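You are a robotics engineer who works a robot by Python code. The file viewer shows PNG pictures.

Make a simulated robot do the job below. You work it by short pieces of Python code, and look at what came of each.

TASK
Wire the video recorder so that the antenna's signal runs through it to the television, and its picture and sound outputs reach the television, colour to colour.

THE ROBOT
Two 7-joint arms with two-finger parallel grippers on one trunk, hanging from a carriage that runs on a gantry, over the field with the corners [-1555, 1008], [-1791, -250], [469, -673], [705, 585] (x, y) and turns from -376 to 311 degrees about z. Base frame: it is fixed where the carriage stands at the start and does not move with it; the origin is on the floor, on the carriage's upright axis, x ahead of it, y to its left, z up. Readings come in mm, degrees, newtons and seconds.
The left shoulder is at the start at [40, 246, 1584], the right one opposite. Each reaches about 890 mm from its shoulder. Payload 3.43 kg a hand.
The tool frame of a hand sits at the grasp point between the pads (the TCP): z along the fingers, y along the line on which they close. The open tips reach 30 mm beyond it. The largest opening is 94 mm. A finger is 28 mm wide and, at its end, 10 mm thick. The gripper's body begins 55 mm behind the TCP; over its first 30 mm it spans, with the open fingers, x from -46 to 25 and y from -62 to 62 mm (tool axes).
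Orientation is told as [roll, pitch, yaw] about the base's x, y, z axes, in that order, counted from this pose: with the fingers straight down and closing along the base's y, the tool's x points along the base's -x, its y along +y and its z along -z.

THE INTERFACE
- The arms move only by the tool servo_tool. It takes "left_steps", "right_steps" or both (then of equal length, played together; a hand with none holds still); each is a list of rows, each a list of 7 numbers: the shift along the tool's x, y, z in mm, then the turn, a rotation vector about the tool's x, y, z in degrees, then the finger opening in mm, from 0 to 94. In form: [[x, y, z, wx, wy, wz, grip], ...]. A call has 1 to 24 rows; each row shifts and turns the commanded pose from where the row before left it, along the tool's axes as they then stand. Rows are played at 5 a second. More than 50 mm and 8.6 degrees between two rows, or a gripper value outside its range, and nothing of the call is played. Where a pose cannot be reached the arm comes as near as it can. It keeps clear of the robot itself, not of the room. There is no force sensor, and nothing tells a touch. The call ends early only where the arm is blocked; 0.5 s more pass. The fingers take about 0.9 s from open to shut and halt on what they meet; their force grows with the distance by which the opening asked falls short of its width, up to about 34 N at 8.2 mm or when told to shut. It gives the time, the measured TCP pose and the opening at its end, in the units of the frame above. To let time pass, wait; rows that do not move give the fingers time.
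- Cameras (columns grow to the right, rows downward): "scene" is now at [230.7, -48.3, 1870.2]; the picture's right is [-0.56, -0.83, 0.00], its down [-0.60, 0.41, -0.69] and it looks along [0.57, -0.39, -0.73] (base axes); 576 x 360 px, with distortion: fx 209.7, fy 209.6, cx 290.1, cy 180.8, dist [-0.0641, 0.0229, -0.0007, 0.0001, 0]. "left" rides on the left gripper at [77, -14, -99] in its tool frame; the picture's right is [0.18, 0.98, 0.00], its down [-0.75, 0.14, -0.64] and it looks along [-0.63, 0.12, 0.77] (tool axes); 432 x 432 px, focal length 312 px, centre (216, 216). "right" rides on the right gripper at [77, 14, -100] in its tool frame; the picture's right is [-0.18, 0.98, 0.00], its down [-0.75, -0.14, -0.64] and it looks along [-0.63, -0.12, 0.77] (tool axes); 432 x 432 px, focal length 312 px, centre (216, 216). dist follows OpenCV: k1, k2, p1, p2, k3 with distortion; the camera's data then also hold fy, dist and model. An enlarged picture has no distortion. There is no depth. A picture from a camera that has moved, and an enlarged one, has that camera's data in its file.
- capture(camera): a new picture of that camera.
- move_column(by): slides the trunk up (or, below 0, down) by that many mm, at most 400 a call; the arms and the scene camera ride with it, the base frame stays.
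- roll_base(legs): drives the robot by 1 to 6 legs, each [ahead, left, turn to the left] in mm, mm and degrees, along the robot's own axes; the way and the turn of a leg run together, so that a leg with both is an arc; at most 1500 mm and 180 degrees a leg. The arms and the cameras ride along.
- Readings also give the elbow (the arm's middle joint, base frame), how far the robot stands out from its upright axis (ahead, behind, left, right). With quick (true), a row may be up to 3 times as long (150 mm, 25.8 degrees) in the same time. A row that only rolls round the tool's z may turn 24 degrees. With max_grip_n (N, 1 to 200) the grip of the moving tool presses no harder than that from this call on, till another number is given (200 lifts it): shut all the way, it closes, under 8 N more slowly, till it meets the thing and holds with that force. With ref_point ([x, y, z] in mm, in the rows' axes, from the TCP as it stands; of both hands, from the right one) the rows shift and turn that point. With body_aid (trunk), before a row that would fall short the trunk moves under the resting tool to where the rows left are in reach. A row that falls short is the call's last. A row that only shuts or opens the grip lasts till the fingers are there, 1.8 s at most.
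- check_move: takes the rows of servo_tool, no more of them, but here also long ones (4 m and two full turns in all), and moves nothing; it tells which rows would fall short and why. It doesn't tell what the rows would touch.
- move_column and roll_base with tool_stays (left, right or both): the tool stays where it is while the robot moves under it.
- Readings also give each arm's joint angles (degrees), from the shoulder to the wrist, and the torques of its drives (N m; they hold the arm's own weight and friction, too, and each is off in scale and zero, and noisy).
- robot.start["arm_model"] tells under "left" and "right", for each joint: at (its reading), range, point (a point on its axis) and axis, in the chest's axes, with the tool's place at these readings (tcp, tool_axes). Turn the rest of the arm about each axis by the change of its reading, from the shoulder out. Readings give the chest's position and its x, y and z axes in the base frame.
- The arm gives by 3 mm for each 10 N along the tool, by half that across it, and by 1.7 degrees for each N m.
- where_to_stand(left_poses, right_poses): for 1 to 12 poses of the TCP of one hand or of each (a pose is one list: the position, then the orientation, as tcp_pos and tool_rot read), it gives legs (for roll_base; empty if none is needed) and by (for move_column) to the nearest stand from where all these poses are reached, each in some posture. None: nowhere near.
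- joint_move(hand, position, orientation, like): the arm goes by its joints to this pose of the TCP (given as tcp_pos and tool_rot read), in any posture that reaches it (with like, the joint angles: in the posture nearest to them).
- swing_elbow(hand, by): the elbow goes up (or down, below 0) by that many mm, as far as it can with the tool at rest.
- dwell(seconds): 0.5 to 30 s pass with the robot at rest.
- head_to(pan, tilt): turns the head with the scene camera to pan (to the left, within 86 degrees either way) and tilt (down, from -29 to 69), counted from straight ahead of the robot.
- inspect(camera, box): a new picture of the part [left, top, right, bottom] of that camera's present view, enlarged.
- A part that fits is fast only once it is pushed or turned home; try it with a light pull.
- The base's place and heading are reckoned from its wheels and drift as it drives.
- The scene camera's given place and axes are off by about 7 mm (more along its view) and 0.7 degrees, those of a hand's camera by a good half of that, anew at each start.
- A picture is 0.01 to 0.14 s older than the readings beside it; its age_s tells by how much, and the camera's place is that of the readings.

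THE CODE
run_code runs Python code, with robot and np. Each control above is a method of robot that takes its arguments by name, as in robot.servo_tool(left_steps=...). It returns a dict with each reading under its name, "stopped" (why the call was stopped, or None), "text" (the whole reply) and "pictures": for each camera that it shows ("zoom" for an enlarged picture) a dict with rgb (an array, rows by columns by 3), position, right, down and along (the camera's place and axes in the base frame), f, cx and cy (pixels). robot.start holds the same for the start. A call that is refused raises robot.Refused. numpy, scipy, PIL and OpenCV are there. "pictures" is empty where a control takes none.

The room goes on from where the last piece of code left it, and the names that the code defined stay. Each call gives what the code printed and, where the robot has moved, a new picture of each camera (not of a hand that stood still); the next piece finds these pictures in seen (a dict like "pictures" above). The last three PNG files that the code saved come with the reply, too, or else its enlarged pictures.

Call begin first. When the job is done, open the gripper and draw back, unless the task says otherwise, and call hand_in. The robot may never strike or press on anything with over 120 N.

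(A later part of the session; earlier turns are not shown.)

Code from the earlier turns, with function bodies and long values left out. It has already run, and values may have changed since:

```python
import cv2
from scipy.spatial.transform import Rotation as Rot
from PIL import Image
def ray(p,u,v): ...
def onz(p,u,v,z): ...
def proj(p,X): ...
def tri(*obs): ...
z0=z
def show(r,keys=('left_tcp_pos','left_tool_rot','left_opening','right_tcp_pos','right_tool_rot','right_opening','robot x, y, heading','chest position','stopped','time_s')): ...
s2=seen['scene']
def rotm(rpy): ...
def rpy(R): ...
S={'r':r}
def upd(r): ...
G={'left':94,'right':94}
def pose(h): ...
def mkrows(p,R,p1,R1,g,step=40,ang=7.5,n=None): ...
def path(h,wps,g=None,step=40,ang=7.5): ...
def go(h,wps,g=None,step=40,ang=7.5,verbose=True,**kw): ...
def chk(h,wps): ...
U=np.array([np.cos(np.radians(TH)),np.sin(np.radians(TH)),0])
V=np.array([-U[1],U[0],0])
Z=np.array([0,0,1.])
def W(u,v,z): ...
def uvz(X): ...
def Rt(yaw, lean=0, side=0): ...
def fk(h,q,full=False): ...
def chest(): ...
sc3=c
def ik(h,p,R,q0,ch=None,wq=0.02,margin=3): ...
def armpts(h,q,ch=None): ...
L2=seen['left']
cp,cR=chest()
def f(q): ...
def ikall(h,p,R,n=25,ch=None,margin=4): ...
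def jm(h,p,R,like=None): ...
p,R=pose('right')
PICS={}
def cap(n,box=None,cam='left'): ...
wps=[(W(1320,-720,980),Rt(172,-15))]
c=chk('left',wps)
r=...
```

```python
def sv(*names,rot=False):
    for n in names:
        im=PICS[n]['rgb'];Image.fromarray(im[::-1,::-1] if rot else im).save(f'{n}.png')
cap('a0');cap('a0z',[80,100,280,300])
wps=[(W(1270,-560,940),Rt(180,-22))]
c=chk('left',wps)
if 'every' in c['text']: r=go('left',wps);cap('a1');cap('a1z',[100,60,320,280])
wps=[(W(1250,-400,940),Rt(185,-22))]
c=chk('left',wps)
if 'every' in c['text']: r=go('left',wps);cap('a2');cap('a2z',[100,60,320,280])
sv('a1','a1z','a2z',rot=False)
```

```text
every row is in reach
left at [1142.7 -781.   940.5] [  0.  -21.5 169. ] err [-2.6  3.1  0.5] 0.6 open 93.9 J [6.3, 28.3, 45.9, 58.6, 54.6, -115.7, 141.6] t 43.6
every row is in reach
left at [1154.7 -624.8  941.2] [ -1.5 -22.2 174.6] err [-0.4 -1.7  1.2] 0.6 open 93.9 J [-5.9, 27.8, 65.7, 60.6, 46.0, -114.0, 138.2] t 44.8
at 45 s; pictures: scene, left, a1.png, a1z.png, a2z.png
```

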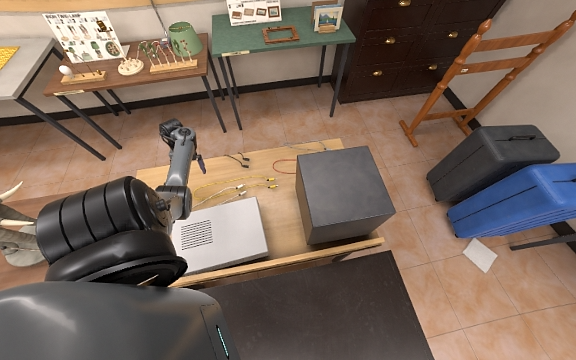

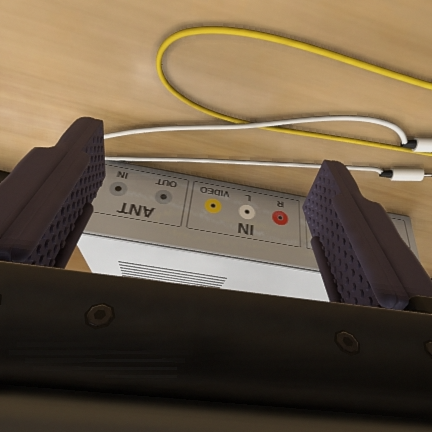

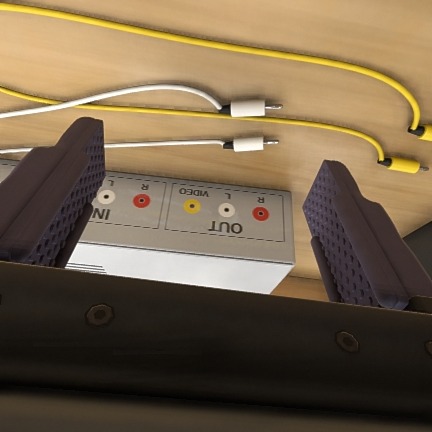

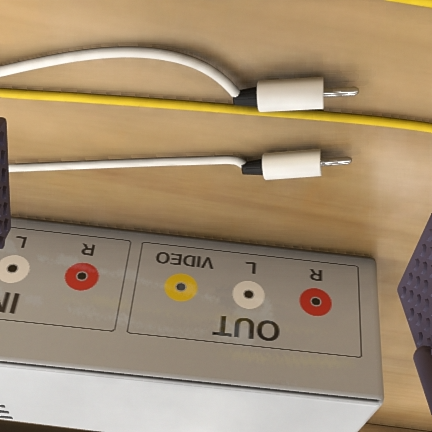

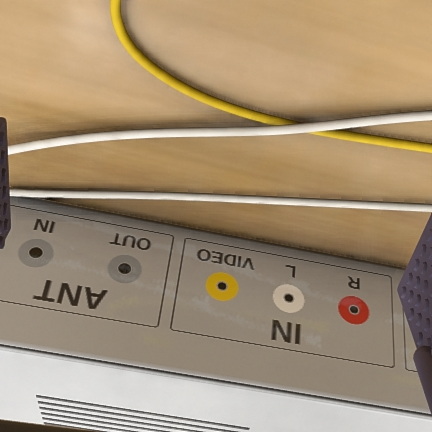

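```python
def T(*o):
    X,e=tri(*[(PICS[a] if isinstance(a,str) else a,u,v) for a,u,v in o]);return uvz(X),e
print('rod1',T((z0,62,152),(s2,59,292)),'rod2',T((z0,171,124),(s2,131,260),(sc3,65,265)))
print('ant base top',T((z0,131,243),(sc3,99,275)))
print('ant corners',T((z0,94,228),(sc3,74,241)),T((z0,151,213),(sc3,135,234)))
print('OUT R',T(('a0',131,222),('a1z',315,301)),'OUT L',T(('a0',102,222),('a1z',248,294)))
print('IN R',T(('a1z',81,276),('a2z',353,310)),'IN L',T(('a1z',11,268),('a2z',288,297)))
print('yellow plugs',T(('a0',258,137),(L2,249,107)),T(('a0',253,167),(L2,242,133)))
print(armpts('left',S['r']['left_joint angles']))
```

```text
rod1 (array([ 900.9,  -67.5, 1206.1]), array([3.2, 3.2])) rod2 (array([ 893.1, -257.8, 1201.2]), array([1.7, 2.5, 1.1]))
ant base top (array([ 907.3, -164.2,  873.7]), array([0.2, 0.2]))
ant corners (array([ 985.3, -104.6,  862.6]), array([0.4, 0.4])) (array([ 974.5, -233.6,  861.8]), array([1.1, 1.1]))
OUT R (array([1104.1, -625. ,  843.8]), array([0.1, 0.1])) OUT L (array([1101.1, -589.4,  843.5]), array([0.1, 0.1]))
IN R (array([1091.3, -501.7,  841.6]), array([0.4, 0.4])) IN L (array([1089. , -465.5,  841.1]), array([0.1, 0.1]))
yellow plugs (array([1211.2, -766.4,  805.9]), array([1.7, 1.7])) (array([1167.5, -766.8,  805.4]), array([0.9, 0.9]))
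[[ 819.5 -526.7 1449.2]
 [ 987.3 -451.5 1162.9]
 [1266.  -450.6 1104.8]
 [1323.3 -398.3 1115.3]
 [1251.5 -399.9  939.4]]
at 45 s; pictures: none, as the robot has not moved
```

```python
wps=[(W(1260,-310,940),Rt(165,-18))]
c=chk('left',wps)
if 'every' in c['text']: r=go('left',wps);cap('a3');cap('a3z',[100,60,320,280])
print(armpts('left',S['r']['left_joint angles']))
sv('a3z')
```

```text
every row is in reach
left at [1183.3 -535.7  941. ] [  4.7 -17.1 153.9] err [1.8 0.8 1. ] 0.4 open 93.9 J [-8.0, 29.9, 81.2, 56.2, 34.7, -104.8, 116.9] t 45.9
[[ 819.5 -526.6 1449.2]
 [ 993.5 -430.9 1172.9]
 [1264.8 -365.  1117.1]
 [1318.9 -308.7 1120.8]
 [1261.2 -308.7  939.7]]
at 46 s; pictures: scene, left, a3z.png
```

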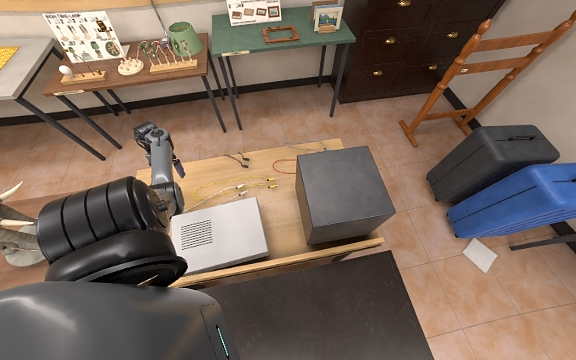

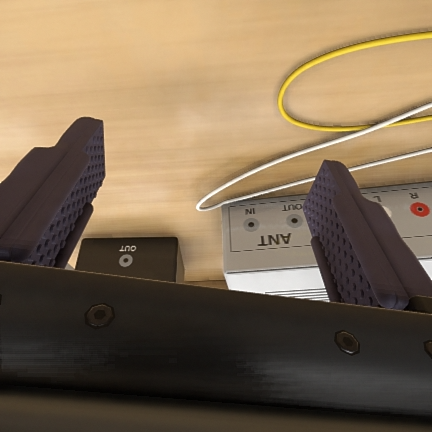

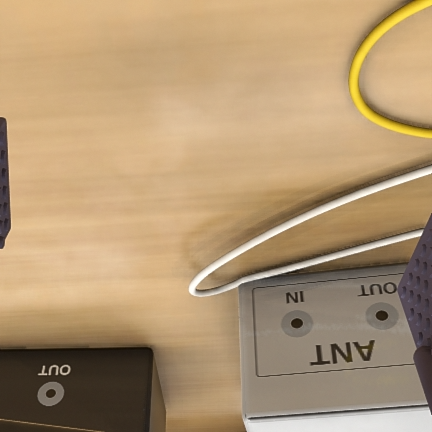

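```python
def spin(h,deg,g=None):
    n=int(np.ceil(abs(deg)/22));g=G[h] if g is None else g
    r=upd(robot.servo_tool(**{h+'_steps':[[0,0,0,0,0,deg/n,g]]*n}));print(r['stopped'],r[h+'_joint angles'],[l for l in r['text'].split('\n') if 'short' in l]);return r
wps=[(W(1280,-600,990),Rt(170,0))]
c=chk('left',wps)
if 'every' in c['text']: r=go('left',wps);cap('a4')
r=spin('left',130);cap('a5')
r=spin('left',130);cap('a6')
print(rpy(pose('left')[1]))
sv('a4','a5','a6')
```

```text
every row is in reach
left at [1148.9 -825.5  987.5] [ -0.7  -0.3 159.2] err [ 1.1 -0.3 -2.5] 0.8 open 93.9 J [1.4, 19.6, 44.5, 84.9, 50.8, -106.1, 144.6] t 47.9
None [6.2, 11.5, 61.5, 89.8, -1.1, -102.9, 49.6] []
None [15.3, 12.1, 77.1, 84.7, -52.1, -106.2, 26.9] ["left hand out of reach, approached as far as the arm can: row 3 (row 3: the arm would meet the robot's body; short by 0.0 mm and 7.0 degrees)"]
[  0.3   0.4 -28.8]
at 51 s; pictures: scene, left, a4.png, a5.png, a6.png
```

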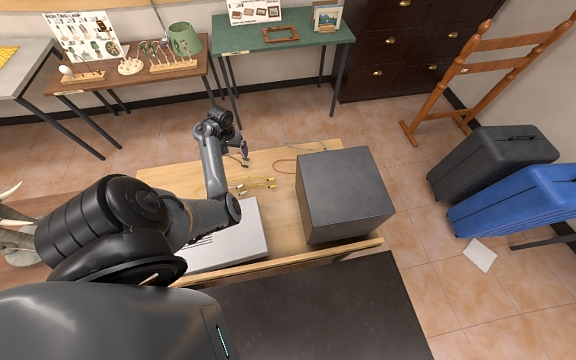

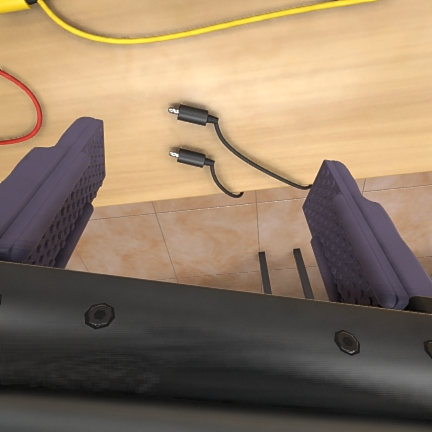

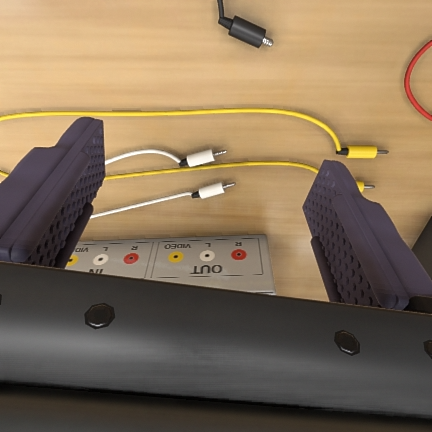

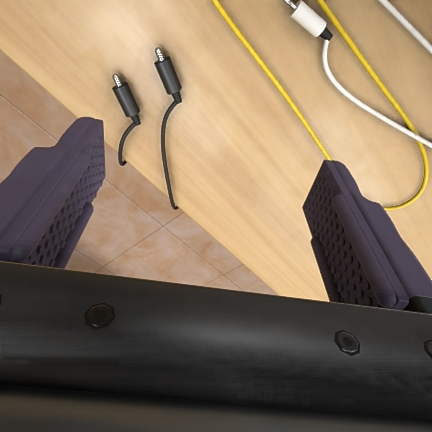

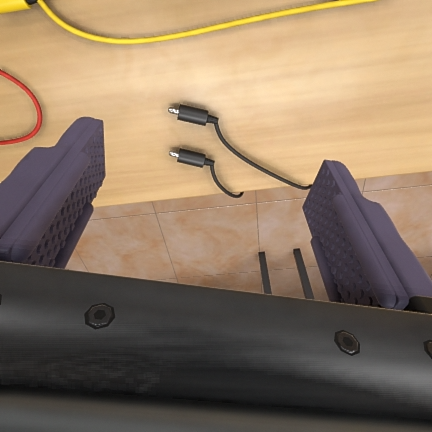

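```python
wps=[(W(1320,-620,1010),Rt(0,35)),(None,Rt(-70,35)),(W(1330,-720,1000),Rt(-125,0))]
c=chk('left',wps)
if 'every' in c['text']: r=go('left',wps);cap('a7')
print(armpts('left',S['r']['left_joint angles']))
```

```text
every row is in reach
left at [1174.6 -950.7 1000.7] [   0.    -0.2 -135.5] err [-0.3  1.7  0.7] 0.2 open 93.9 J [23.1, 60.4, -10.4, 49.8, -82.9, -30.1, 2.9] t 57.2
[[ 819.2 -527.  1450.3]
 [1126.4 -522.8 1303.8]
 [1354.2 -687.1 1257.3]
 [1330.1 -718.  1189.7]
 [1329.6 -717.9  999.7]]
at 57 s; pictures: scene, left
```

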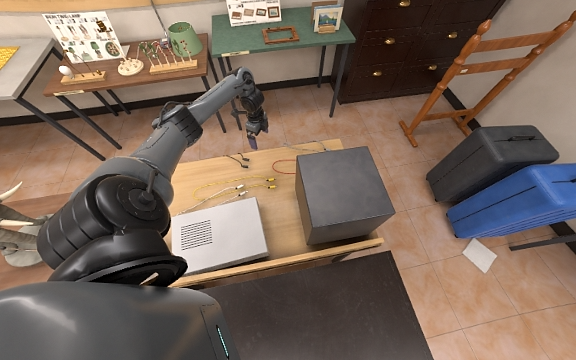

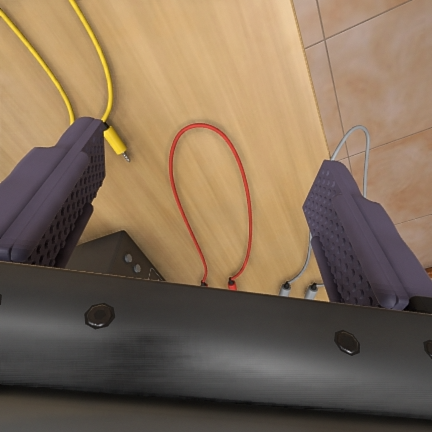

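```python
wps=[(W(1340,-880,950),Rt(-165,-12))]
c=chk('left',wps)
q,e=ik('left',*wps[0],S['r']['left_joint angles']);print(q,e,armpts('left',q))
print('TV corners',T((sc3,405,82),(z0,354,40)),T((sc3,386,121),(z0,335,118),('a7',124,230)),T((sc3,416,240),(z0,397,187)),T((sc3,445,222),(z0,428,109)),T((sc3,533,63),(z0,446,17)))
```

```text
left hand would fall short: row 1 (row 1: the arm is stretched; short by 35.0 mm and 8.0 degrees; the last pose is in reach with the trunk moved by -100.0 mm; with body_aid the robot looks for a place from which the rows are in reach)
[  52.6   31.9   28.9   10.2   -0.3  -74.4 -134.8] 20.846902516219565 [[ 819.2 -527.  1450.3]
 [1078.4 -690.4 1302.2]
 [1292.3 -826.2 1172.3]
 [1354.4 -864.8 1144.4]
 [1329.1 -873.1  956.3]]
TV corners (array([1139.1, -851.8, 1045.4]), array([0.5, 0.5])) (array([1138.1, -851.9,  789.9]), array([8.3, 7.1, 3.9])) (array([ 853. , -844.3,  790.3]), array([0.3, 0.3])) (array([ 857.4, -841.5, 1051. ]), array([2., 2.])) (array([ 1131.5, -1136.8,  1042.2]), array([0.5, 0.5]))
at 57 s; pictures: scene
```

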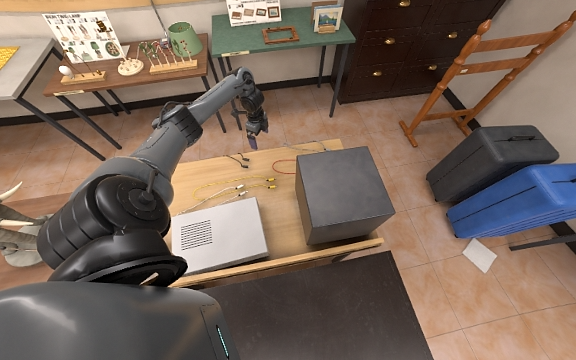

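```python
wps=[(W(1300,-700,1090),Rt(-125,0))]
c=chk('left',wps)
if 'every' in c['text']: r=go('left',wps)
r=upd(robot.move_column(by=-70));print(armpts('left',r['left_joint angles']),armpts('right',r['right_joint angles']))
r=upd(robot.roll_base(legs=[[0,0,-35]],tool_stays='left'));print(r['text'])
print(armpts('left',r['left_joint angles']),armpts('right',r['right_joint angles']))
```

```text
every row is in reach
left at [1148.4 -927.7 1088.4] [   0.1    0.1 -135.4] err [-0.7 -0.5 -1.6] 0.2 open 93.9 J [14.1, 80.0, -19.0, 77.4, -83.1, -8.6, 26.0] t 58.2
[[ 819.7 -526.8 1379.8]
 [1149.2 -461.8 1324.8]
 [1307.5 -695.4 1287.2]
 [1298.6 -700.5 1209.7]
 [1299.2 -700.6 1019.7]] [[  354.   -686.8  1379.8]
 [  112.5  -924.5  1349.7]
 [  328.1 -1110.1  1359.8]
 [  378.5 -1139.2  1307.6]
 [  520.  -1015.4  1279.5]]
time_s: 64.9
left_tcp_pos: [1147.4, -933.1, 1017.4]
left_tool_rot: [0.0, 0.2, -135.9]
left_opening: 93.9
left_joint angles: [25.6, 122.6, -115.9, 92.7, -3.8, 26.2, 55.8]
left_joint torques: [-5.09, 18.86, 1.63, -4.93, 0.01, 0.16, 0.0]
left_elbow: [966.5, -874.5, 1517.7]
right_tcp_pos: [100.0, -937.6, 1279.4]
right_tool_rot: [-81.5, -0.1, 85.1]
right_opening: 93.9
right_joint angles: [75.3, 69.1, -75.2, 106.4, -44.6, 70.3, -41.6]
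right_joint torques: [15.54, 3.41, 7.5, 0.26, 1.78, 0.69, 0.01]
right_elbow: [-117.0, -579.8, 1348.1]
trunk travel left (down, up): [-533.0, 248.0]
robot x, y, heading: [459.7, -666.6, -116.9]
stands out: [544.0, 175.0, 797.0, 626.0]
chest position: [458.4, -665.2, 1380.5]
chest axes: [[-0.4543, -0.8909, 0.0], [0.8909, -0.4543, 0.0], [0.0, 0.0, 1.0]]
head pan, tilt: [60.1, 62.1]
[[ 797.8 -677.5 1380.5]
 [1109.  -684.9 1517.9]
 [1262.1 -705.9 1278.7]
 [1296.9 -706.4 1208.7]
 [1297.6 -705.9 1018.7]] [[ 325.5 -538.3 1380.5]
 [  -9.1 -592.3 1350.4]
 [  58.9 -868.6 1359.9]
 [  83.  -921.4 1307.5]
 [ 270.  -902.9 1279.3]]
at 65 s; pictures: scene, right, left
```

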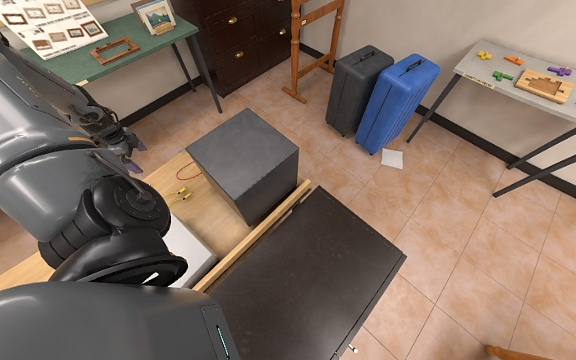

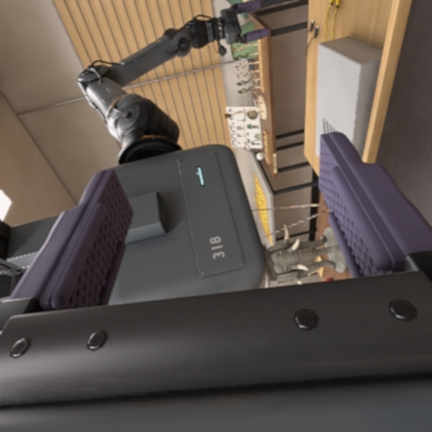

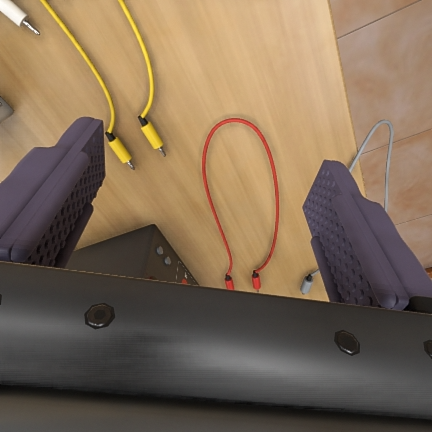

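```python
cap('a8')
wps=[(W(1310,-900,945),Rt(-172,-17))]
c=chk('left',wps)
q,e=ik('left',*wps[0],S['r']['left_joint angles']);print(q,e,armpts('left',q))
if 'every' in c['text']: r=go('left',wps);cap('a9');cap('a9z',[100,100,320,320]);print(armpts('left',S['r']['left_joint angles']));sv('a9z')
```

```text
every row is in reach
[  32.    90.7 -101.5   46.2  -29.1   57.9    4.2] 0.07094033457978403 [[ 797.8 -677.5 1380.5]
 [1120.6 -781.9 1354.6]
 [1314.4 -904.3 1185.7]
 [1365.6 -899.9 1126.7]
 [1310.1 -900.   945. ]]
left at [ 1122.  -1125.2   947. ] [ -2.5 -16.9 178.1] err [-0.1  0.4  2. ] 0.3 open 93.9 J [5.1, 91.8, -76.9, 48.2, -24.5, 58.0, 8.5] t 66.9
[[ 797.9 -677.4 1380.5]
 [1121.2 -781.7 1361.5]
 [1313.4 -899.5 1187.6]
 [1364.8 -899.6 1128.6]
 [1309.3 -899.3  946.9]]
at 67 s; pictures: scene, left, a9z.png
```

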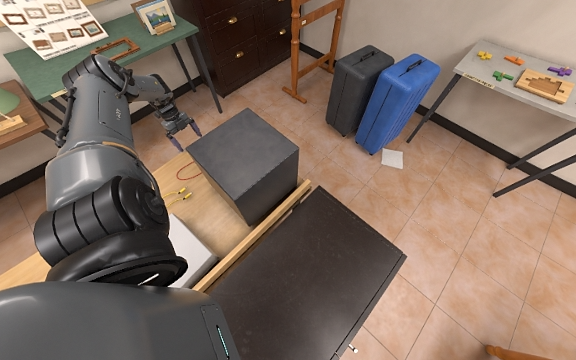

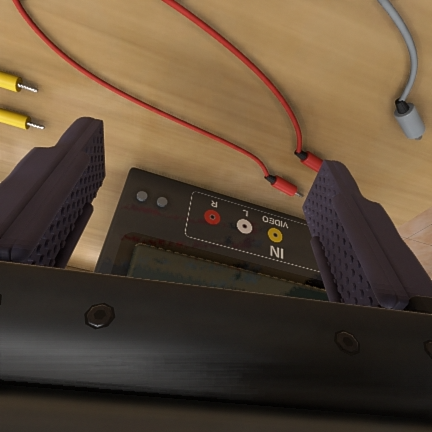

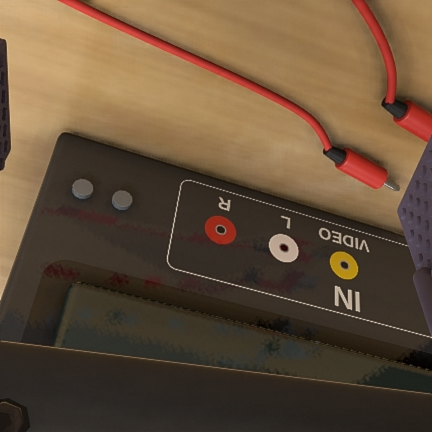

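```python
wps=[(W(1290,-1020,945),Rt(-175,-10,-8))]
c=chk('left',wps)
q,e=ik('left',*wps[0],S['r']['left_joint angles']);print(q,e,armpts('left',q))
if 'every' in c['text']: r=go('left',wps);cap('a10');cap('a10z',[100,100,320,320]);print(armpts('left',S['r']['left_joint angles']));sv('a10z')
```

```text
every row is in reach
[ 40.5  82.4 -86.3  36.9 -48.2  42.4 -10.1] 0.04835849967317458 [[  797.9  -677.4  1380.5]
 [ 1101.9  -819.6  1324.5]
 [ 1282.6  -999.1  1197.3]
 [ 1322.6  -993.4  1130.3]
 [ 1289.9 -1019.9   945. ]]
left at [ 1079.8 -1241.8   945.3] [  7.  -10.6 174.3] err [-0.6 -1.9  0.3] 0.2 open 93.9 J [36.0, 80.4, -76.5, 32.7, -54.7, 39.8, -16.7] t 68.5
[[  797.8  -677.6  1381. ]
 [ 1097.4  -824.9  1315.3]
 [ 1284.9 -1005.5  1200.1]
 [ 1320.2  -995.6  1131. ]
 [ 1288.1 -1021.8   945.6]]
at 68 s; pictures: scene, left, a10z.png
```

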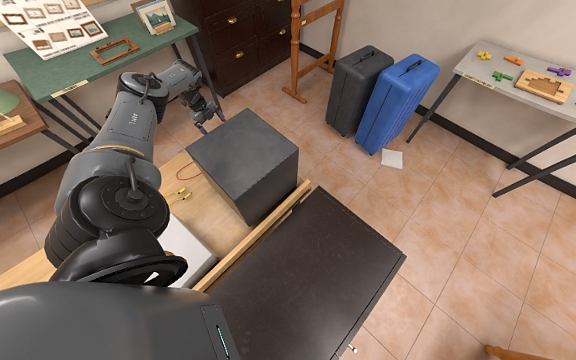

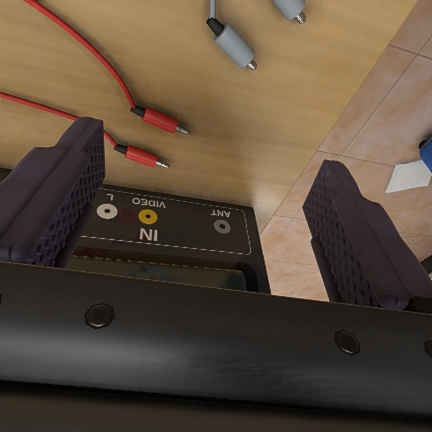

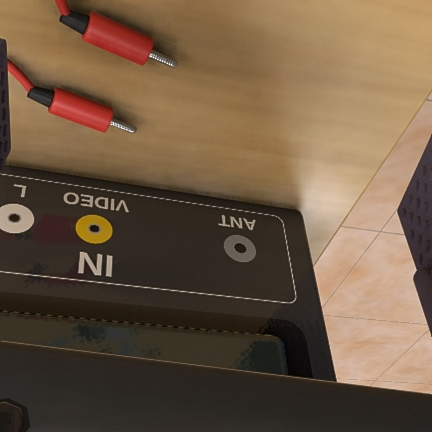

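```python
BOX={'tv':([853,-1140,790],[1141,-846,1050]),'vcr':([820,-660,790],[1100,-295,898]),'ant':([850,-235,790],[988,-102,866]),'table':([740,-1200,700],[1390,-40,798]),'rail':([760,-1200,790],[800,-40,880])}
RODS=[(np.array([907,-164,873.]),np.array([901,-67,1210.])),(np.array([907,-164,873.]),np.array([893,-258,1205.]))]
def boxpts(lo,hi,n=3):
    return np.array([[x,y,z] for x in np.linspace(lo[0],hi[0],n) for y in np.linspace(lo[1],hi[1],n) for z in np.linspace(lo[2],hi[2],n)])
HB=np.r_[boxpts([-46,-62,-85],[25,62,-55],4),boxpts([-50,-62,-135],[45,62,-85],4),boxpts([55,-40,-125],[100,12,-80])]
M2R=np.array([U,V,Z])
def dist_env(P,skip=()):
    best=np.full(len(P),1e9);nm=['']*len(P)
    for k,(lo,hi) in BOX.items():
        if k in skip: continue
        dd=np.maximum(np.array(lo)-P,P-np.array(hi));d=np.linalg.norm(np.maximum(dd,0),axis=1)+np.minimum(dd.max(1),0)
        for i in np.where(d<best)[0]: nm[i]=k
        best=np.minimum(best,d)
    for a,b in RODS:
        t=np.clip((P-a)@(b-a)/((b-a)@(b-a)),0,1);d=np.linalg.norm(P-a-t[:,None]*(b-a),axis=1)-6
        for i in np.where(d<best)[0]: nm[i]='rod'
        best=np.minimum(best,d)
    return best,nm
def clear(q,ch=None,h='left'):
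    cp,cR=chest() if ch is None else ch
    p,R=fk(h,q);P=(cp+(p+HB@R.T)@cR.T)@M2R.T;rad=np.zeros(len(P));lab=['hand']*len(P)
    A=armpts(h,q,ch)
    for i,(r_,l) in enumerate([(60,'upper'),(50,'fore'),(60,'wrist')]):
        Q=np.linspace(A[i],A[i+1],8);P=np.r_[P,Q];rad=np.r_[rad,[r_]*8];lab+=[l]*8
    d,nm=dist_env(P);d=d-rad;i=np.argmin(d);return round(float(d[i]),1),lab[i],nm[i]
def sim(h,wps,q=None,ch=None):
    q=np.array(S['r'][h+'_joint angles']) if q is None else q
    p,R=pose(h);worst=(1e9,);emax=0
    for w in wps:
        p1=p if w[0] is None else np.array(w[0],float);R1=R if w[1] is None else w[1]
        rv=Rot.from_matrix(R.T@R1).as_rotvec();n=int(max(1,np.ceil(np.linalg.norm(p1-p)/70),np.ceil(np.degrees(np.linalg.norm(rv))/25)))
        for i in range(1,n+1):
            q,e=ik(h,p+(p1-p)*i/n,R@Rot.from_rotvec(rv*i/n).as_matrix(),q,ch,margin=1);emax=max(emax,e)
            c=clear(q,ch,h)
            if c[0]<worst[0]:worst=c
        p,R=p1,R1
    return worst,round(emax,1),q
def mv(wps,g=None,minc=15,h='left',**kw):
    w,e,q=sim(h,wps)
    rows,_,_=path(h,wps,None,2000,170);c=robot.check_move(**{h+'_steps':rows})
    if 'every' not in c['text'] or w[0]<minc:
        print('NOT MOVED',w,e,q,c['text']);return None
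    r=go(h,wps,g,verbose=False,**kw);p,R=pose(h)
    _,p1,R1=path(h,wps)
    print('at',uvz(p),'err',uvz(p-p1),round(np.degrees(Rot.from_matrix(R.T@R1).magnitude()),1),'clr',w,clear(r[h+'_joint angles']),'J',np.round(r[h+'_joint angles']).astype(int),'open',r[h+'_opening'])
    return r
for n,a in [('R',T(('a9z',220,230),(L2,343,177))),('L',T(('a9z',283,248),('a10z',14,217))),('V',T(('a9z',344,265),('a10z',94,229)))]: print(n,a)
print(clear(S['r']['left_joint angles']))
```

```text
R (array([1138.3, -942.4,  838.3]), array([3.9, 3.9]))
L (array([1152.1, -971.8,  844.2]), array([1.3, 1.3]))
V (array([ 1151.4, -1007.4,   844.9]), array([0.8, 0.8]))
(104.7, 'hand', 'tv')
at 68 s; pictures: none, as the robot has not moved
```

```python
def projN(p,X):
    d=np.asarray(X)-p['position'];a=d@p['along']
    return np.stack([p['cx']+p['f']*(d@p['right'])/a,p['cy']+p['f']*(d@p['down'])/a],-1)
def rectify(p,C,ex,ey,half=(20,20),res=0.1):
    xs=np.arange(-half[0],half[0]+1e-6,res);ys=np.arange(-half[1],half[1]+1e-6,res)
    X=C+xs[None,:,None]*ex+ys[:,None,None]*ey
    uv=projN(p,X).astype(np.float32)
    return cv2.remap(p['rgb'],uv[...,0],uv[...,1],cv2.INTER_CUBIC,borderMode=cv2.BORDER_CONSTANT),xs,ys
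from scipy.ndimage import map_coordinates,gaussian_filter
def findring(p,C,nrm,rad=None,search=7):
    ex=np.cross(Z,nrm);ey=-Z
    im,xs,ys=rectify(p,C,ex,ey,(20,20),0.1)
    g=np.stack([gaussian_filter(im[...,k].astype(float),2) for k in range(3)],-1)
    gx=np.gradient(g,axis=1);gy=np.gradient(g,axis=0)
    th=np.linspace(0,2*np.pi,48,endpoint=False);c,s=np.cos(th),np.sin(th)
    best=(-1,)
    offs=np.arange(-search*10,search*10+1,3)
    OX,OY=np.meshgrid(offs,offs)
    for rr in ([rad] if rad else np.arange(6,10.1,0.25)):
        ix=(200+OX[...,None]+np.round(rr*10*c)).astype(int);iy=(200+OY[...,None]+np.round(rr*10*s)).astype(int)
        rg_=gx[iy,ix]*c[:,None]+gy[iy,ix]*s[:,None]
        sc=np.linalg.norm(rg_.mean(2),axis=-1)
        k=np.unravel_index(np.argmax(sc),sc.shape)
        if sc[k]>best[0]:best=(sc[k],OX[k],OY[k],rr,rg_[k].mean(0))
    sc,ox,oy,rr,col=best;col=col/np.linalg.norm(col);G_=g@col
    th=np.linspace(0,2*np.pi,90,endpoint=False);c,s=np.cos(th),np.sin(th)
    rs=np.arange(rr*10-12,rr*10+12.01,0.25)
    prof=map_coordinates(G_,[200+oy+s[:,None]*rs,200+ox+c[:,None]*rs],order=1);dp=np.gradient(prof,axis=1)
    wgt=np.clip(dp-0.5*dp.max(1,keepdims=True),0,None)+1e-9;re=(wgt*rs).sum(1)/wgt.sum(1)
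    ok=dp.max(1)>0.5*np.median(dp.max(1))
    A=np.c_[np.ones(90),c,s,np.cos(2*th),np.sin(2*th)]
    for it in range(3):
        x=np.linalg.lstsq(A[ok],re[ok],rcond=None)[0];res=re-A@x;ok=ok&(np.abs(res)<max(1.0,2.5*res[ok].std()))
    cx,cy=(ox+x[1])/10,(oy+x[2])/10
    X=C+cx*ex+cy*ey
    return dict(uv=projN(p,X),X=X,off=(cx,cy),r=x[0]/10,ok=ok.mean(),rms=res[ok].std()/10,sc=sc,im=im)
def camnow(h='left'):
    p=robot.capture(camera=h)['pictures'][h];return p
def zoomat(p,X,size=72,name='tmp',cam='left'):
    u,v=proj(p,X);H,Wd=p['rgb'].shape[:2]
    l=int(np.clip(round(u-size/2),0,Wd-size));t=int(np.clip(round(v-size/2),0,H-size))
    return cap(name,[l,t,l+size,t+size],cam)
SK={'tvR':W(1151,-936,844),'tvL':W(1151,-972,844),'tvV':W(1151,-1008,844),'tvA':W(1150,-1080,844)}
NR={k:U for k in SK}
p=camnow();print([proj(p,X) for X in SK.values()])
ims=[]
for k in ('tvL','tvV','tvA'):
    zp=zoomat(p,SK[k]);f=findring(zp,SK[k],U);ims.append(f.pop('im'));print(k,f)
Image.fromarray(np.hstack(ims)).save('rings.png')
```

```text
[array([ 62.3, 207.6]), array([106.8, 212.5]), array([148.2, 217. ]), array([222.6, 225.8])]
tvL {'uv': array([217. , 210.4]), 'X': array([  952.5, -1167.2,   842.4]), 'off': (np.float64(-0.10370743647020024), np.float64(1.6345099158029754)), 'r': np.float64(8.497783559852136), 'ok': np.float64(1.0), 'rms': np.float64(0.022945602919510914), 'sc': np.float64(39.095721739032115)}
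tvV {'uv': array([215.5, 213.1]), 'X': array([  946. , -1202.3,   843.5]), 'off': (np.float64(0.27963821024152785), np.float64(0.5430798432920331)), 'r': np.float64(8.439999771678211), 'ok': np.float64(1.0), 'rms': np.float64(0.017541511022088473), 'sc': np.float64(24.0910139423498)}
tvA {'uv': array([210.9, 218.5]), 'X': array([  931.8, -1272.6,   844.9]), 'off': (np.float64(0.5145085667714089), np.float64(-0.8541970959242008)), 'r': np.float64(8.3654975518844), 'ok': np.float64(1.0), 'rms': np.float64(0.01728507102963799), 'sc': np.float64(15.816420125883639)}
at 68 s; pictures: rings.png
```

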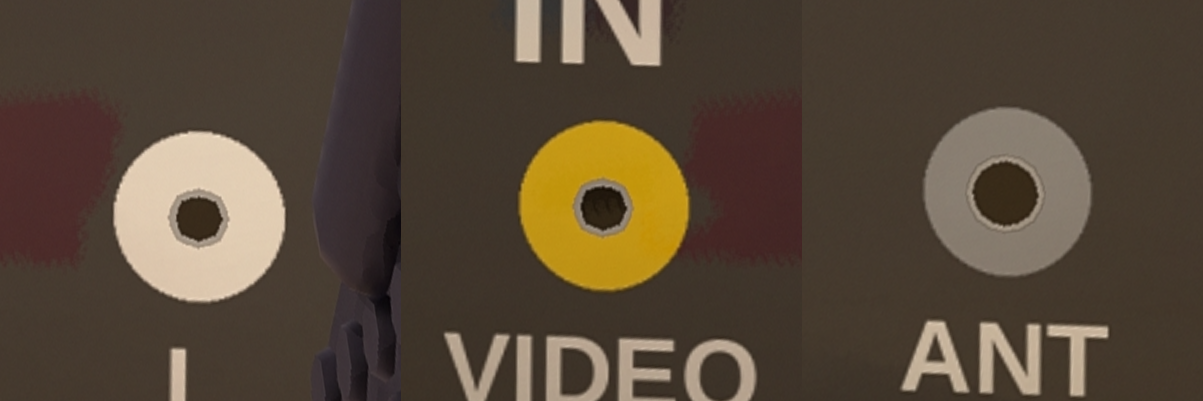

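```python
BOX['tv']=([853,-1140,790],[1153,-846,1050])
p=camnow();tp,tR=pose('left')
C0=tR.T@(p['position']-tp);A0=tR.T@np.c_[p['right'],p['down'],p['along']]
uu,ss,vv=np.linalg.svd(A0);A0=uu@vv
print(C0,np.round(A0,4).tolist(),p['f'],p['cx'],p['cy'])
def viewpose(X,R,dist,px=(216,200)):
    d=A0@np.array([(px[0]-216)/312,(px[1]-216)/312,1]);d/=np.linalg.norm(d)
    return X-R@(C0+d*dist),R
def visible(u,v):
    if not(25<u<407 and 25<v<250+0.1*(u-100)):return False
    if v>100 and u<122: return False
    if v>140 and u>285: return False
    return True
OBS=[]
def observe(keys,grp,rad=8.5):
    p=camnow();out=[]
    for k in keys:
        u,v=proj(p,SK[k])
        if not visible(u,v):continue
        zp=zoomat(p,SK[k]);f=findring(zp,SK[k],NR[k],rad)
        if f['ok']>0.85 and f['rms']<0.08 and abs(f['r']-rad)<0.5:
            OBS.append(dict(k=k,grp=grp,pic={a:b for a,b in zp.items() if a!='rgb'},uv=f['uv'],r=f['r'],X=f['X'],t=S['r']['time_s']))
            out.append((k,np.round(f['off'],1),round(f['r'],2)))
        else: out.append((k,'bad',round(f['ok'],2),round(f['rms'],2),round(f['r'],2)))
    print(out)
TVK=['tvR','tvL','tvV','tvA']
observe(TVK,0)
for X,R,d,px in [(W(1151,-1010,844),Rt(-180,-25,-10),210,(216,200)),(W(1151,-990,844),Rt(-150,-15,-25),220,(216,190)),(W(1151,-970,844),Rt(-130,-10,-25),260,(216,200)),(W(1151,-970,844),Rt(-180,-25,0),250,(216,120))]:
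    if mv([viewpose(X,R,d,px)]): observe(TVK,0)
```

```text
[ 75.6 -14.3 -98. ] [[0.183, -0.7551, -0.6295], [0.9831, 0.138, 0.1203], [-0.004, -0.6409, 0.7676]] 312.1 216.0 216.0
[('tvV', array([0.3, 0.5]), np.float64(8.44)), ('tvA', array([ 0.5, -0.9]), np.float64(8.37))]
at [1222.7 -984.5  883.8] err [-0.5  4.1 -0.7] 0.2 clr (46.9, 'hand', 'tv') (45.6, 'hand', 'tv') J [  1  81 -55  46 -32  52  -3] open 93.9
[('tvL', array([0.1, 3.7]), np.float64(8.52)), ('tvV', array([0.4, 2.9]), np.float64(8.46))]
NOT MOVED (-9.0, 'hand', 'tv') 0.1 [-63.8  54.8  40.2  75.3 -44.   17.    5.6] every row is in reach
NOT MOVED (8.9, 'hand', 'tv') 0.0 [-65.   39.7  52.7  84.8 -53.3   5.6  14.6] every row is in reach
at [1225.5 -967.9  954. ] err [ 0.9 -2.2 -1.9] 0.3 clr (50.0, 'hand', 'tv') (53.2, 'hand', 'tv') J [ 25  85 -69  44 -64  50 -24] open 93.9
[('tvR', array([-1.1,  3.7]), np.float64(8.55)), ('tvL', array([-1. ,  2.7]), np.float64(8.51)), ('tvV', array([-0.7,  1.7]), np.float64(8.45))]
at 70 s; pictures: scene, left, 124_zoom.png, 125_zoom.png, 126_zoom.png
```

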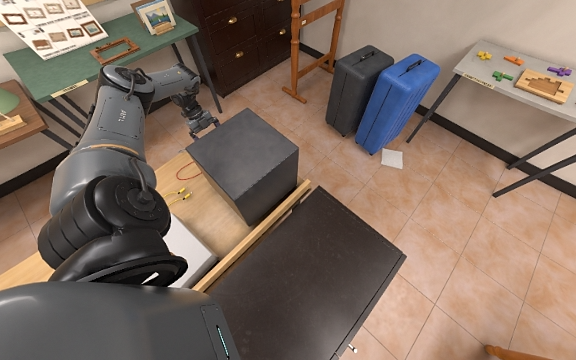

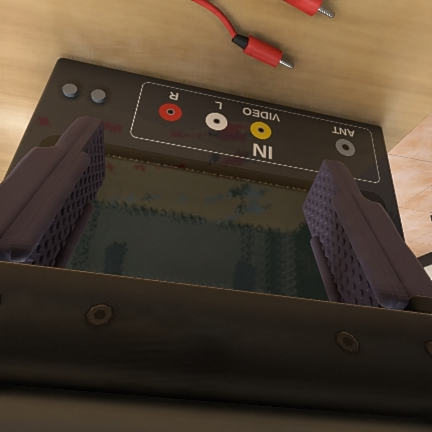

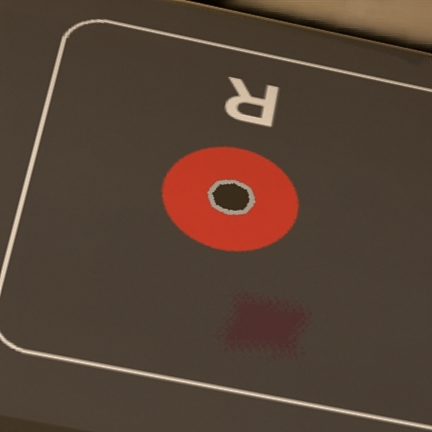

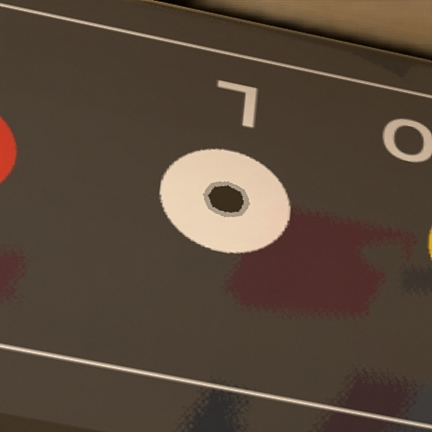

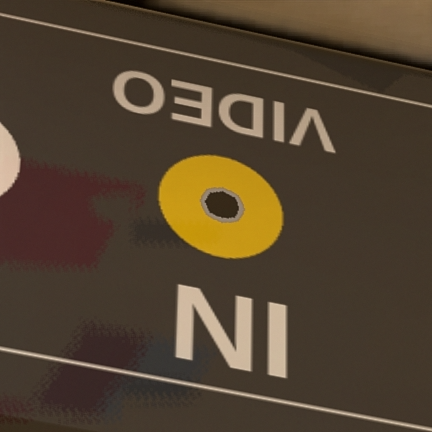

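```python
r=robot.capture(camera='left');print(r.keys(),r['text'])
print(S['r']['left_tcp_pos'],S['r']['left_tool_rot'],r['pictures']['left']['position'])
for i in range(3):
    r=upd(robot.dwell(seconds=0.5));p=camnow();tp,tR=pose('left')
    print(r['left_tcp_pos'],r['left_tool_rot'],p['position'],tR.T@(p['position']-tp),r['chest position'],r['left_joint torques'])
print(viewpose(W(1151,-970,844),Rt(-180,-25,0),250,(216,120))[0])
```

```text
dict_keys(['stopped', 'text', 'taken', 'pictures']) taken
[1026.5, -1176.8, 954.0] [0.1, -24.7, 169.4] [ 1138.8 -1182.9  1012.5]
[1026.4, -1176.7, 954.2] [0.1, -24.7, 169.4] [ 1138.7 -1182.9  1012.6] [ 76.9 -14.4 -99.7] [458.4, -665.3, 1380.7] [5.57, 21.89, 5.4, -4.32, -0.27, 0.48, -0.05]
[1026.2, -1176.8, 954.2] [0.1, -24.7, 169.4] [ 1138.6 -1183.   1012.5] [ 77.  -14.4 -99.6] [458.4, -665.3, 1380.7] [4.6, 22.53, 5.26, -3.9, -0.2, 0.48, 0.02]
[1026.3, -1176.8, 954.2] [0.1, -24.7, 169.4] [ 1138.6 -1183.   1012.6] [ 76.9 -14.4 -99.7] [458.4, -665.2, 1380.7] [4.6, 22.89, 5.14, -3.96, -0.28, 0.53, -0.01]
[ 1026.  -1174.5   955.9]
at 72 s; pictures: scene
```

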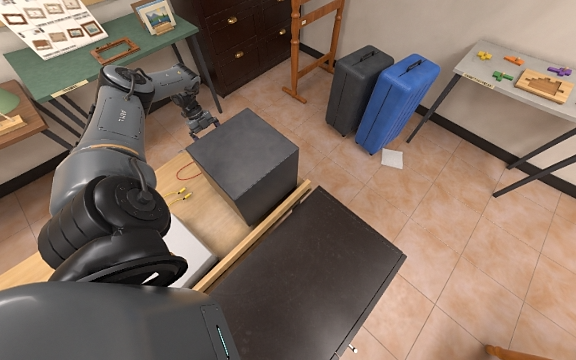

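```python
p0,Rr=pose('left')
for d in [(0,0,0),(1,0,0),(1,0,0),(-1,0,0),(-1,0,0),(0,1,0),(0,1,0),(0,-1,0),(0,-1,0),(0,0,-1),(0,0,-1),(0,0,1),(0,0,1),(20,0,0),(-20,0,0)]:
    r=upd(robot.servo_tool(left_steps=[[*d,0,0,0,94]]));a,B=pose('left');t1=r['time_s']
    r=upd(robot.dwell(seconds=0.5));a2,B2=pose('left');p=camnow()
    print(d,Rr.T@(a-p0),Rr.T@(a2-p0),np.degrees(Rot.from_matrix(Rr.T@B2).as_rotvec()),B2.T@(p['position']-a2),t1)
```

```text
(0, 0, 0) [0. 0. 0.] [0. 0. 0.] [0. 0. 0.] [ 76.9 -14.4 -99.7] 72.3
(1, 0, 0) [0. 0. 0.] [0. 0. 0.] [0. 0. 0.] [ 76.9 -14.4 -99.7] 73.1
(1, 0, 0) [ 1.  -0.2 -0.8] [ 1.  -0.2 -0.8] [0. 0. 0.] [ 77.5 -15.4 -98. ] 74.0
(-1, 0, 0) [ 0.2  0.4 -0.7] [ 0.2  0.4 -0.5] [0. 0. 0.] [ 76.8 -15.5 -99.2] 75.0
(-1, 0, 0) [ 0.2  0.4 -0.5] [-1.4  1.  -1.2] [0. 0. 0.] [ 77.2 -14.6 -97.5] 75.8
(0, 1, 0) [-1.4  1.1 -1.2] [-1.3  0.9 -1.3] [0. 0. 0.] [ 77.2 -14.6 -97.5] 76.6
(0, 1, 0) [-1.8  3.7  0.3] [-1.7  3.5  0.4] [0. 0. 0.] [ 78.4 -16.8 -99.6] 77.5
(0, -1, 0) [-1.8  1.5 -0.2] [-1.7  1.7 -0.4] [0. 0. 0.] [ 77.9 -14.5 -97.2] 78.4
(0, -1, 0) [-1.2 -0.1  1.4] [-1.4  0.4  1.4] [0. 0. 0.] [  77.6  -15.3 -100.4] 79.4
(0, 0, -1) [-1.8 -0.3 -0.9] [-1.9 -0.3 -0.8] [0. 0. 0.] [ 77.5 -15.5 -98.9] 80.2
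(0, 0, -1) [-2.3  0.3 -1.8] [-2.2 -0.3 -1.6] [0. 0. 0.] [ 78.9 -13.4 -99. ] 81.4
(0, 0, 1) [ 0.7 -1.  -1.3] [ 0.6 -0.7 -1.3] [0. 0. 0.] [ 74.9 -15.2 -99.1] 82.5
(0, 0, 1) [-2.7 -0.3  0.2] [-2.6 -0.3 -0. ] [0. 0. 0.] [ 79.1 -14.  -98.2] 83.4
(20, 0, 0) [18.9 -1.1 -1.1] [18.8 -0.8 -0.9] [0. 0. 0.] [ 78.  -15.7 -98.2] 84.8
(-20, 0, 0) [-0.9  0.1  0.4] [-0.7 -0.2  0.4] [ 0.2 -0.2 -0.2] [ 76.5 -15.1 -98.9] 86.1
at 87 s; pictures: scene
```

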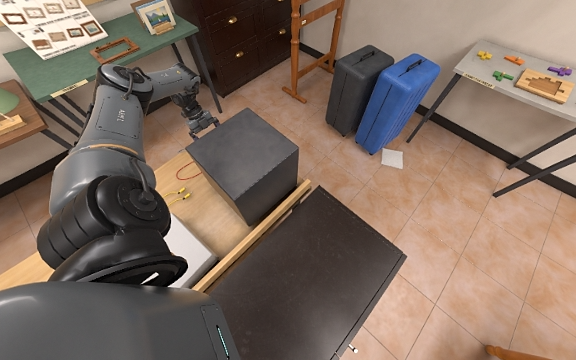

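```python
def fkpose(h='left'):
    cp,cR=chest();p,R=fk(h,S['r'][h+'_joint angles']);return cp+cR@p,cR@R
np.set_printoptions(precision=2)
p=camnow();c0=p['position'].copy();p0,Rr=pose('left');f0=fkpose()[0]
def ringcam(p,k):
    zp=zoomat(p,SK[k]);f=findring(zp,SK[k],NR[k],8.5);return np.array([(f['uv'][0]-zp['cx'])/zp['f'],(f['uv'][1]-zp['cy'])/zp['f']])*250
b0=ringcam(p,'tvL');cum=np.zeros(3)
for d in [(0,.5,0),(0,.5,0),(0,1,0),(0,-.5,0),(0,-.5,0),(0,-1,0),(1,0,0),(1,0,0),(-2,0,0),(0,0,-1),(0,0,-1),(0,0,2)]:
    r=upd(robot.servo_tool(left_steps=[[*d,0,0,0,94]]));r=upd(robot.dwell(seconds=0.5));cum+=d
    a2,B2=pose('left');p=camnow()
    print(cum,'tcp',Rr.T@(a2-p0),'cam',Rr.T@(p['position']-c0),'fk',Rr.T@(fkpose()[0]-f0),'img',ringcam(p,'tvL')-b0,'exp',-(A0.T@cum)[:2]-np.r_[0,0.3*(A0.T@cum)[2]],p['along'][:2]*1000)
```

```text
[0.  0.5 0. ] tcp [ 0.06 -1.37 -0.47] cam [-1.43 -0.18 -0.11] fk [-0.45  0.18 -0.69] img [ 0.07 -0.8 ] exp [-0.49 -0.09] [-901.2   46.7]
[0. 1. 0.] tcp [-1.6   1.74 -0.59] cam [-2.45  1.79 -1.73] fk [-0.18  1.37 -0.85] img [-1.36 -1.11] exp [-0.98 -0.17] [-901.2   46.6]
[0. 2. 0.] tcp [-1.08  1.87 -1.71] cam [-0.76  1.62 -0.42] fk [-0.09  2.29 -1.39] img [-2.39 -1.24] exp [-1.97 -0.35] [-901.2   47.1]
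[0.  1.5 0. ] tcp [-1.1   0.5  -1.14] cam [-0.62  1.09 -0.38] fk [ 0.4   1.76 -1.68] img [-1.8  -0.58] exp [-1.47 -0.26] [-901.5   47.1]
[0. 1. 0.] tcp [-1.13  0.6  -1.24] cam [-0.62  1.09 -0.38] fk [ 0.4   1.76 -1.68] img [-1.84 -0.61] exp [-0.98 -0.17] [-901.5   47. ]
[0. 0. 0.] tcp [-0.91  1.38  0.09] cam [ 0.76  0.64 -0.58] fk [-0.28  0.92 -0.71] img [-0.88 -0.75] exp [-0. -0.] [-901.6   49.9]
[1. 0. 0.] tcp [-0.15  0.07  0.62] cam [ 1.1   0.31 -1.39] fk [ 1.56  1.04 -0.45] img [-1.22  1.14] exp [-0.18  0.94] [-901.9   47.3]
[2. 0. 0.] tcp [ 0.57  0.89 -0.38] cam [ 2.78 -0.31 -0.63] fk [ 2.69  1.59 -0.98] img [-1.91  1.91] exp [-0.37  1.89] [-901.5   48.2]
[0. 0. 0.] tcp [-0.14  0.71 -1.59] cam [-0.05  1.65 -1.08] fk [ 1.06  1.22 -1.3 ] img [-1.42  0.18] exp [-0. -0.] [-900.6   47.7]
[ 0.  0. -1.] tcp [ 0.07 -0.44 -2.79] cam [-0.24 -0.37 -1.32] fk [ 1.23  0.65 -2.19] img [-0.76  0.11] exp [-0.   -0.41] [-901.3   45.3]
[ 0.  0. -2.] tcp [ 0.09 -0.34 -2.8 ] cam [-0.33 -0.35 -1.28] fk [ 1.21  0.55 -2.18] img [-0.81  0.08] exp [-0.01 -0.82] [-901.3   45.3]
[0. 0. 0.] tcp [1.55 0.87 0.05] cam [ 1.64 -0.13  0.45] fk [ 0.95  0.89 -0.71] img [-1.18  0.55] exp [-0. -0.] [-901.    46.4]
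at 99 s; pictures: scene, 223_zoom.png, 227_zoom.png, 231_zoom.png
```

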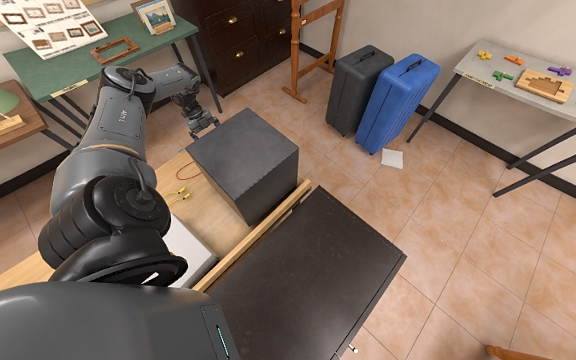

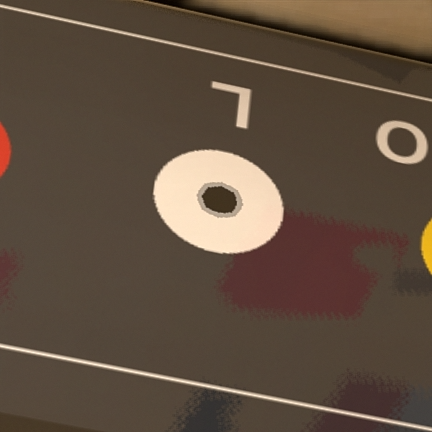

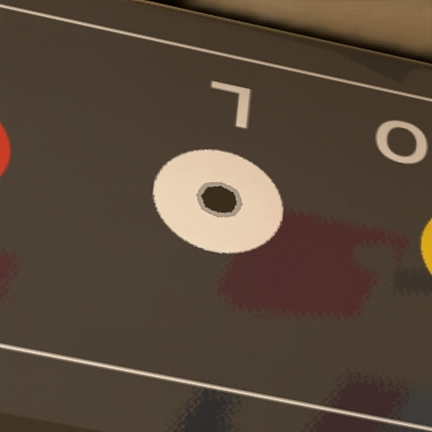

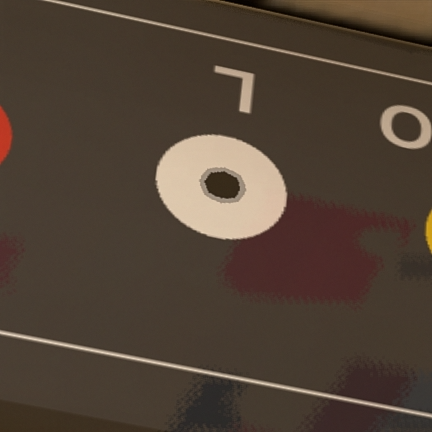

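```python
C0=np.array([77.3,-14.4,-99.0])
LOG=[]
def settle(h='left',t=0.5):
    r=upd(robot.dwell(seconds=t));p=camnow(h)
    tp=np.array(r[h+'_tcp_pos']);tR=rotm(r[h+'_tool_rot']);Rc=np.c_[p['right'],p['down'],p['along']]
    fp,fR=fkpose(h)
    LOG.append(dict(tp=tp,tR=tR,cp=p['position'].copy(),cR=Rc,fp=fp,fR=fR,q=r[h+'_joint angles'],ch=r['chest position']))
    return p
def observe(keys,grp,rad=8.5):
    p=settle();out=[]
    for k in keys:
        u,v=proj(p,SK[k])
        if not visible(u,v):continue
        zp=zoomat(p,SK[k]);f=findring(zp,SK[k],NR[k],rad)
        if f['ok']>0.85 and f['rms']<0.08 and abs(f['r']-rad)<0.5:
            OBS.append(dict(k=k,grp=grp,view=len(LOG)-1,xy=np.array([(f['uv'][0]-zp['cx'])/zp['f'],(f['uv'][1]-zp['cy'])/zp['f']]),ang=f['r']/np.linalg.norm(f['X']-zp['position'])))
            out.append((k,np.round(f['off'],1),round(float(f['r']),2)))
        else: out.append((k,'bad',round(f['ok'],2),round(f['rms'],2),round(f['r'],2)))
    print(out)
def visible(u,v):
    if not(20<u<412 and 20<v<245+0.1*(u-100)):return False
    if v>100 and u<122: return False
    if v>143 and u>288: return False
    return True
OBS=[]
SK={'tvR':W(1153,-936,842),'tvL':W(1153,-972,842),'tvV':W(1153,-1008,842),'tvA':W(1153,-1080,842)}
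observe(TVK,0)
views=[(W(1151,-990,844),Rt(-155,-25,-10),280,(216,190)),(W(1151,-970,844),Rt(-135,-20,-10),330,(216,200)),(W(1151,-990,844),Rt(-165,-20,-35),300,(216,190)),(W(1151,-1000,844),Rt(-185,-15,-25),280,(216,130)),
(W(1151,-1010,844),Rt(-200,-15,-15),270,(216,170)),(W(1151,-970,844),Rt(-215,-15,0),280,(216,190)),(W(1151,-970,844),Rt(-190,-20,15),240,(216,190)),(W(1151,-970,844),Rt(-180,-35,0),200,(216,200))]
for X,R,d,px in views:
    if mv([viewpose(X,R,d,px)],minc=20): observe(TVK,0)
```

```text
[('tvR', array([-0.2,  2.5]), 8.51), ('tvL', array([-0. ,  1.4]), 8.46), ('tvV', array([0.5, 0.4]), 8.4)]
at [1260.02 -919.92  925.8 ] err [-1.8  -0.38  1.43] 0.1 clr (59.8, 'hand', 'tv') (65.0, 'hand', 'tv') J [ 14  92 -99  55  22  56  60] open 93.9
[('tvR', array([ 3.2, -1. ]), 8.43), ('tvL', array([ 4.1, -1.9]), 8.39), ('tvV', array([ 5.2, -2.8]), 8.34)]
at [1262.77 -842.18  959.2 ] err [-0.63  1.48  1.72] 0.4 clr (60.1, 'hand', 'tv') (60.8, 'hand', 'tv') J [  10  103 -107   72   29   45   77] open 93.9
[('tvR', array([ 6.4, -4.2]), 8.3), ('tvL', 'bad', np.float64(0.84), np.float64(0.05), np.float64(8.25)), ('tvV', 'bad', np.float64(0.59), np.float64(0.51), np.float64(8.19)), ('tvA', 'bad', np.float64(0.91), np.float64(0.5), np.float64(8.6))]
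at [1264.2  -872.13  903.3 ] err [ 1.11 -0.01 -2.34] 0.4 clr (66.2, 'hand', 'tv') (75.7, 'hand', 'tv') J [  -4   79 -119   44   76   12   77] open 93.9
[('tvR', array([6. , 1.5]), 8.34), ('tvL', array([7.5, 0.6]), 8.28), ('tvV', 'bad', np.float64(0.86), np.float64(0.57), np.float64(8.46)), ('tvA', 'bad', np.float64(0.88), np.float64(0.49), np.float64(8.64))]
at [1224.54 -930.93  970.3 ] err [ 1.76 -0.99  1.28] 0.6 clr (36.4, 'hand', 'tv') (35.7, 'hand', 'tv') J [ 11 107 -98  84  28  27  25] open 93.9
[('tvR', array([ 2.2, -0.5]), 8.35), ('tvL', array([ 3.3, -1.9]), 8.29), ('tvV', array([ 4.8, -3.3]), 8.2), ('tvA', 'bad', np.float64(0.54), np.float64(0.68), np.float64(8.35))]
at [1240.17 -985.08  952.8 ] err [-3.81 -0.04 -0.07] 0.4 clr (45.4, 'hand', 'tv') (40.4, 'hand', 'tv') J [  2 100 -74  71   1  39   3] open 93.9
[('tvR', array([-0.1, -1. ]), 8.45), ('tvL', array([ 0.3, -2.2]), 8.39), ('tvV', array([ 1.1, -3.4]), 8.32), ('tvA', array([ 2.9, -5.7]), 8.17)]
at [ 1258.27 -1004.07   950.9 ] err [ 0.83 -0.81  0.73] 0.4 clr (47.5, 'hand', 'tv') (48.1, 'hand', 'tv') J [-67 101  -6  53 -16  54 -17] open 93.9
[('tvR', array([-2.2, -1.5]), 8.49), ('tvL', array([-2.1, -2.3]), 8.44), ('tvV', array([-1.7, -3.1]), 8.38), ('tvA', array([-0.9, -4.7]), 8.26)]
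NOT MOVED (29.8, 'hand', 'tv') 40.4 [-65.   104.86 -12.62  60.88 -15.63  50.44  10.05] left hand would fall short: row 1 (row 1: joint 1 at its end (1 is at the shoulder); short by 41.0 mm and 28.0 degrees; another posture of the arm reaches the last pose; with body_aid the robot looks for a place from which the rows are in reach)
NOT MOVED (31.3, 'hand', 'tv') 45.4 [-65.    90.38  -6.1   61.23  -6.94  51.93  17.92] left hand would fall short: row 1 (row 1: joint 1 at its end (1 is at the shoulder); short by 95.0 mm and 39.0 degrees; another posture of the arm reaches the last pose; with body_aid the robot looks for a place from which the rows are in reach)
at 110 s; pictures: scene, left, 282_zoom.png, 283_zoom.png, 284_zoom.png
```

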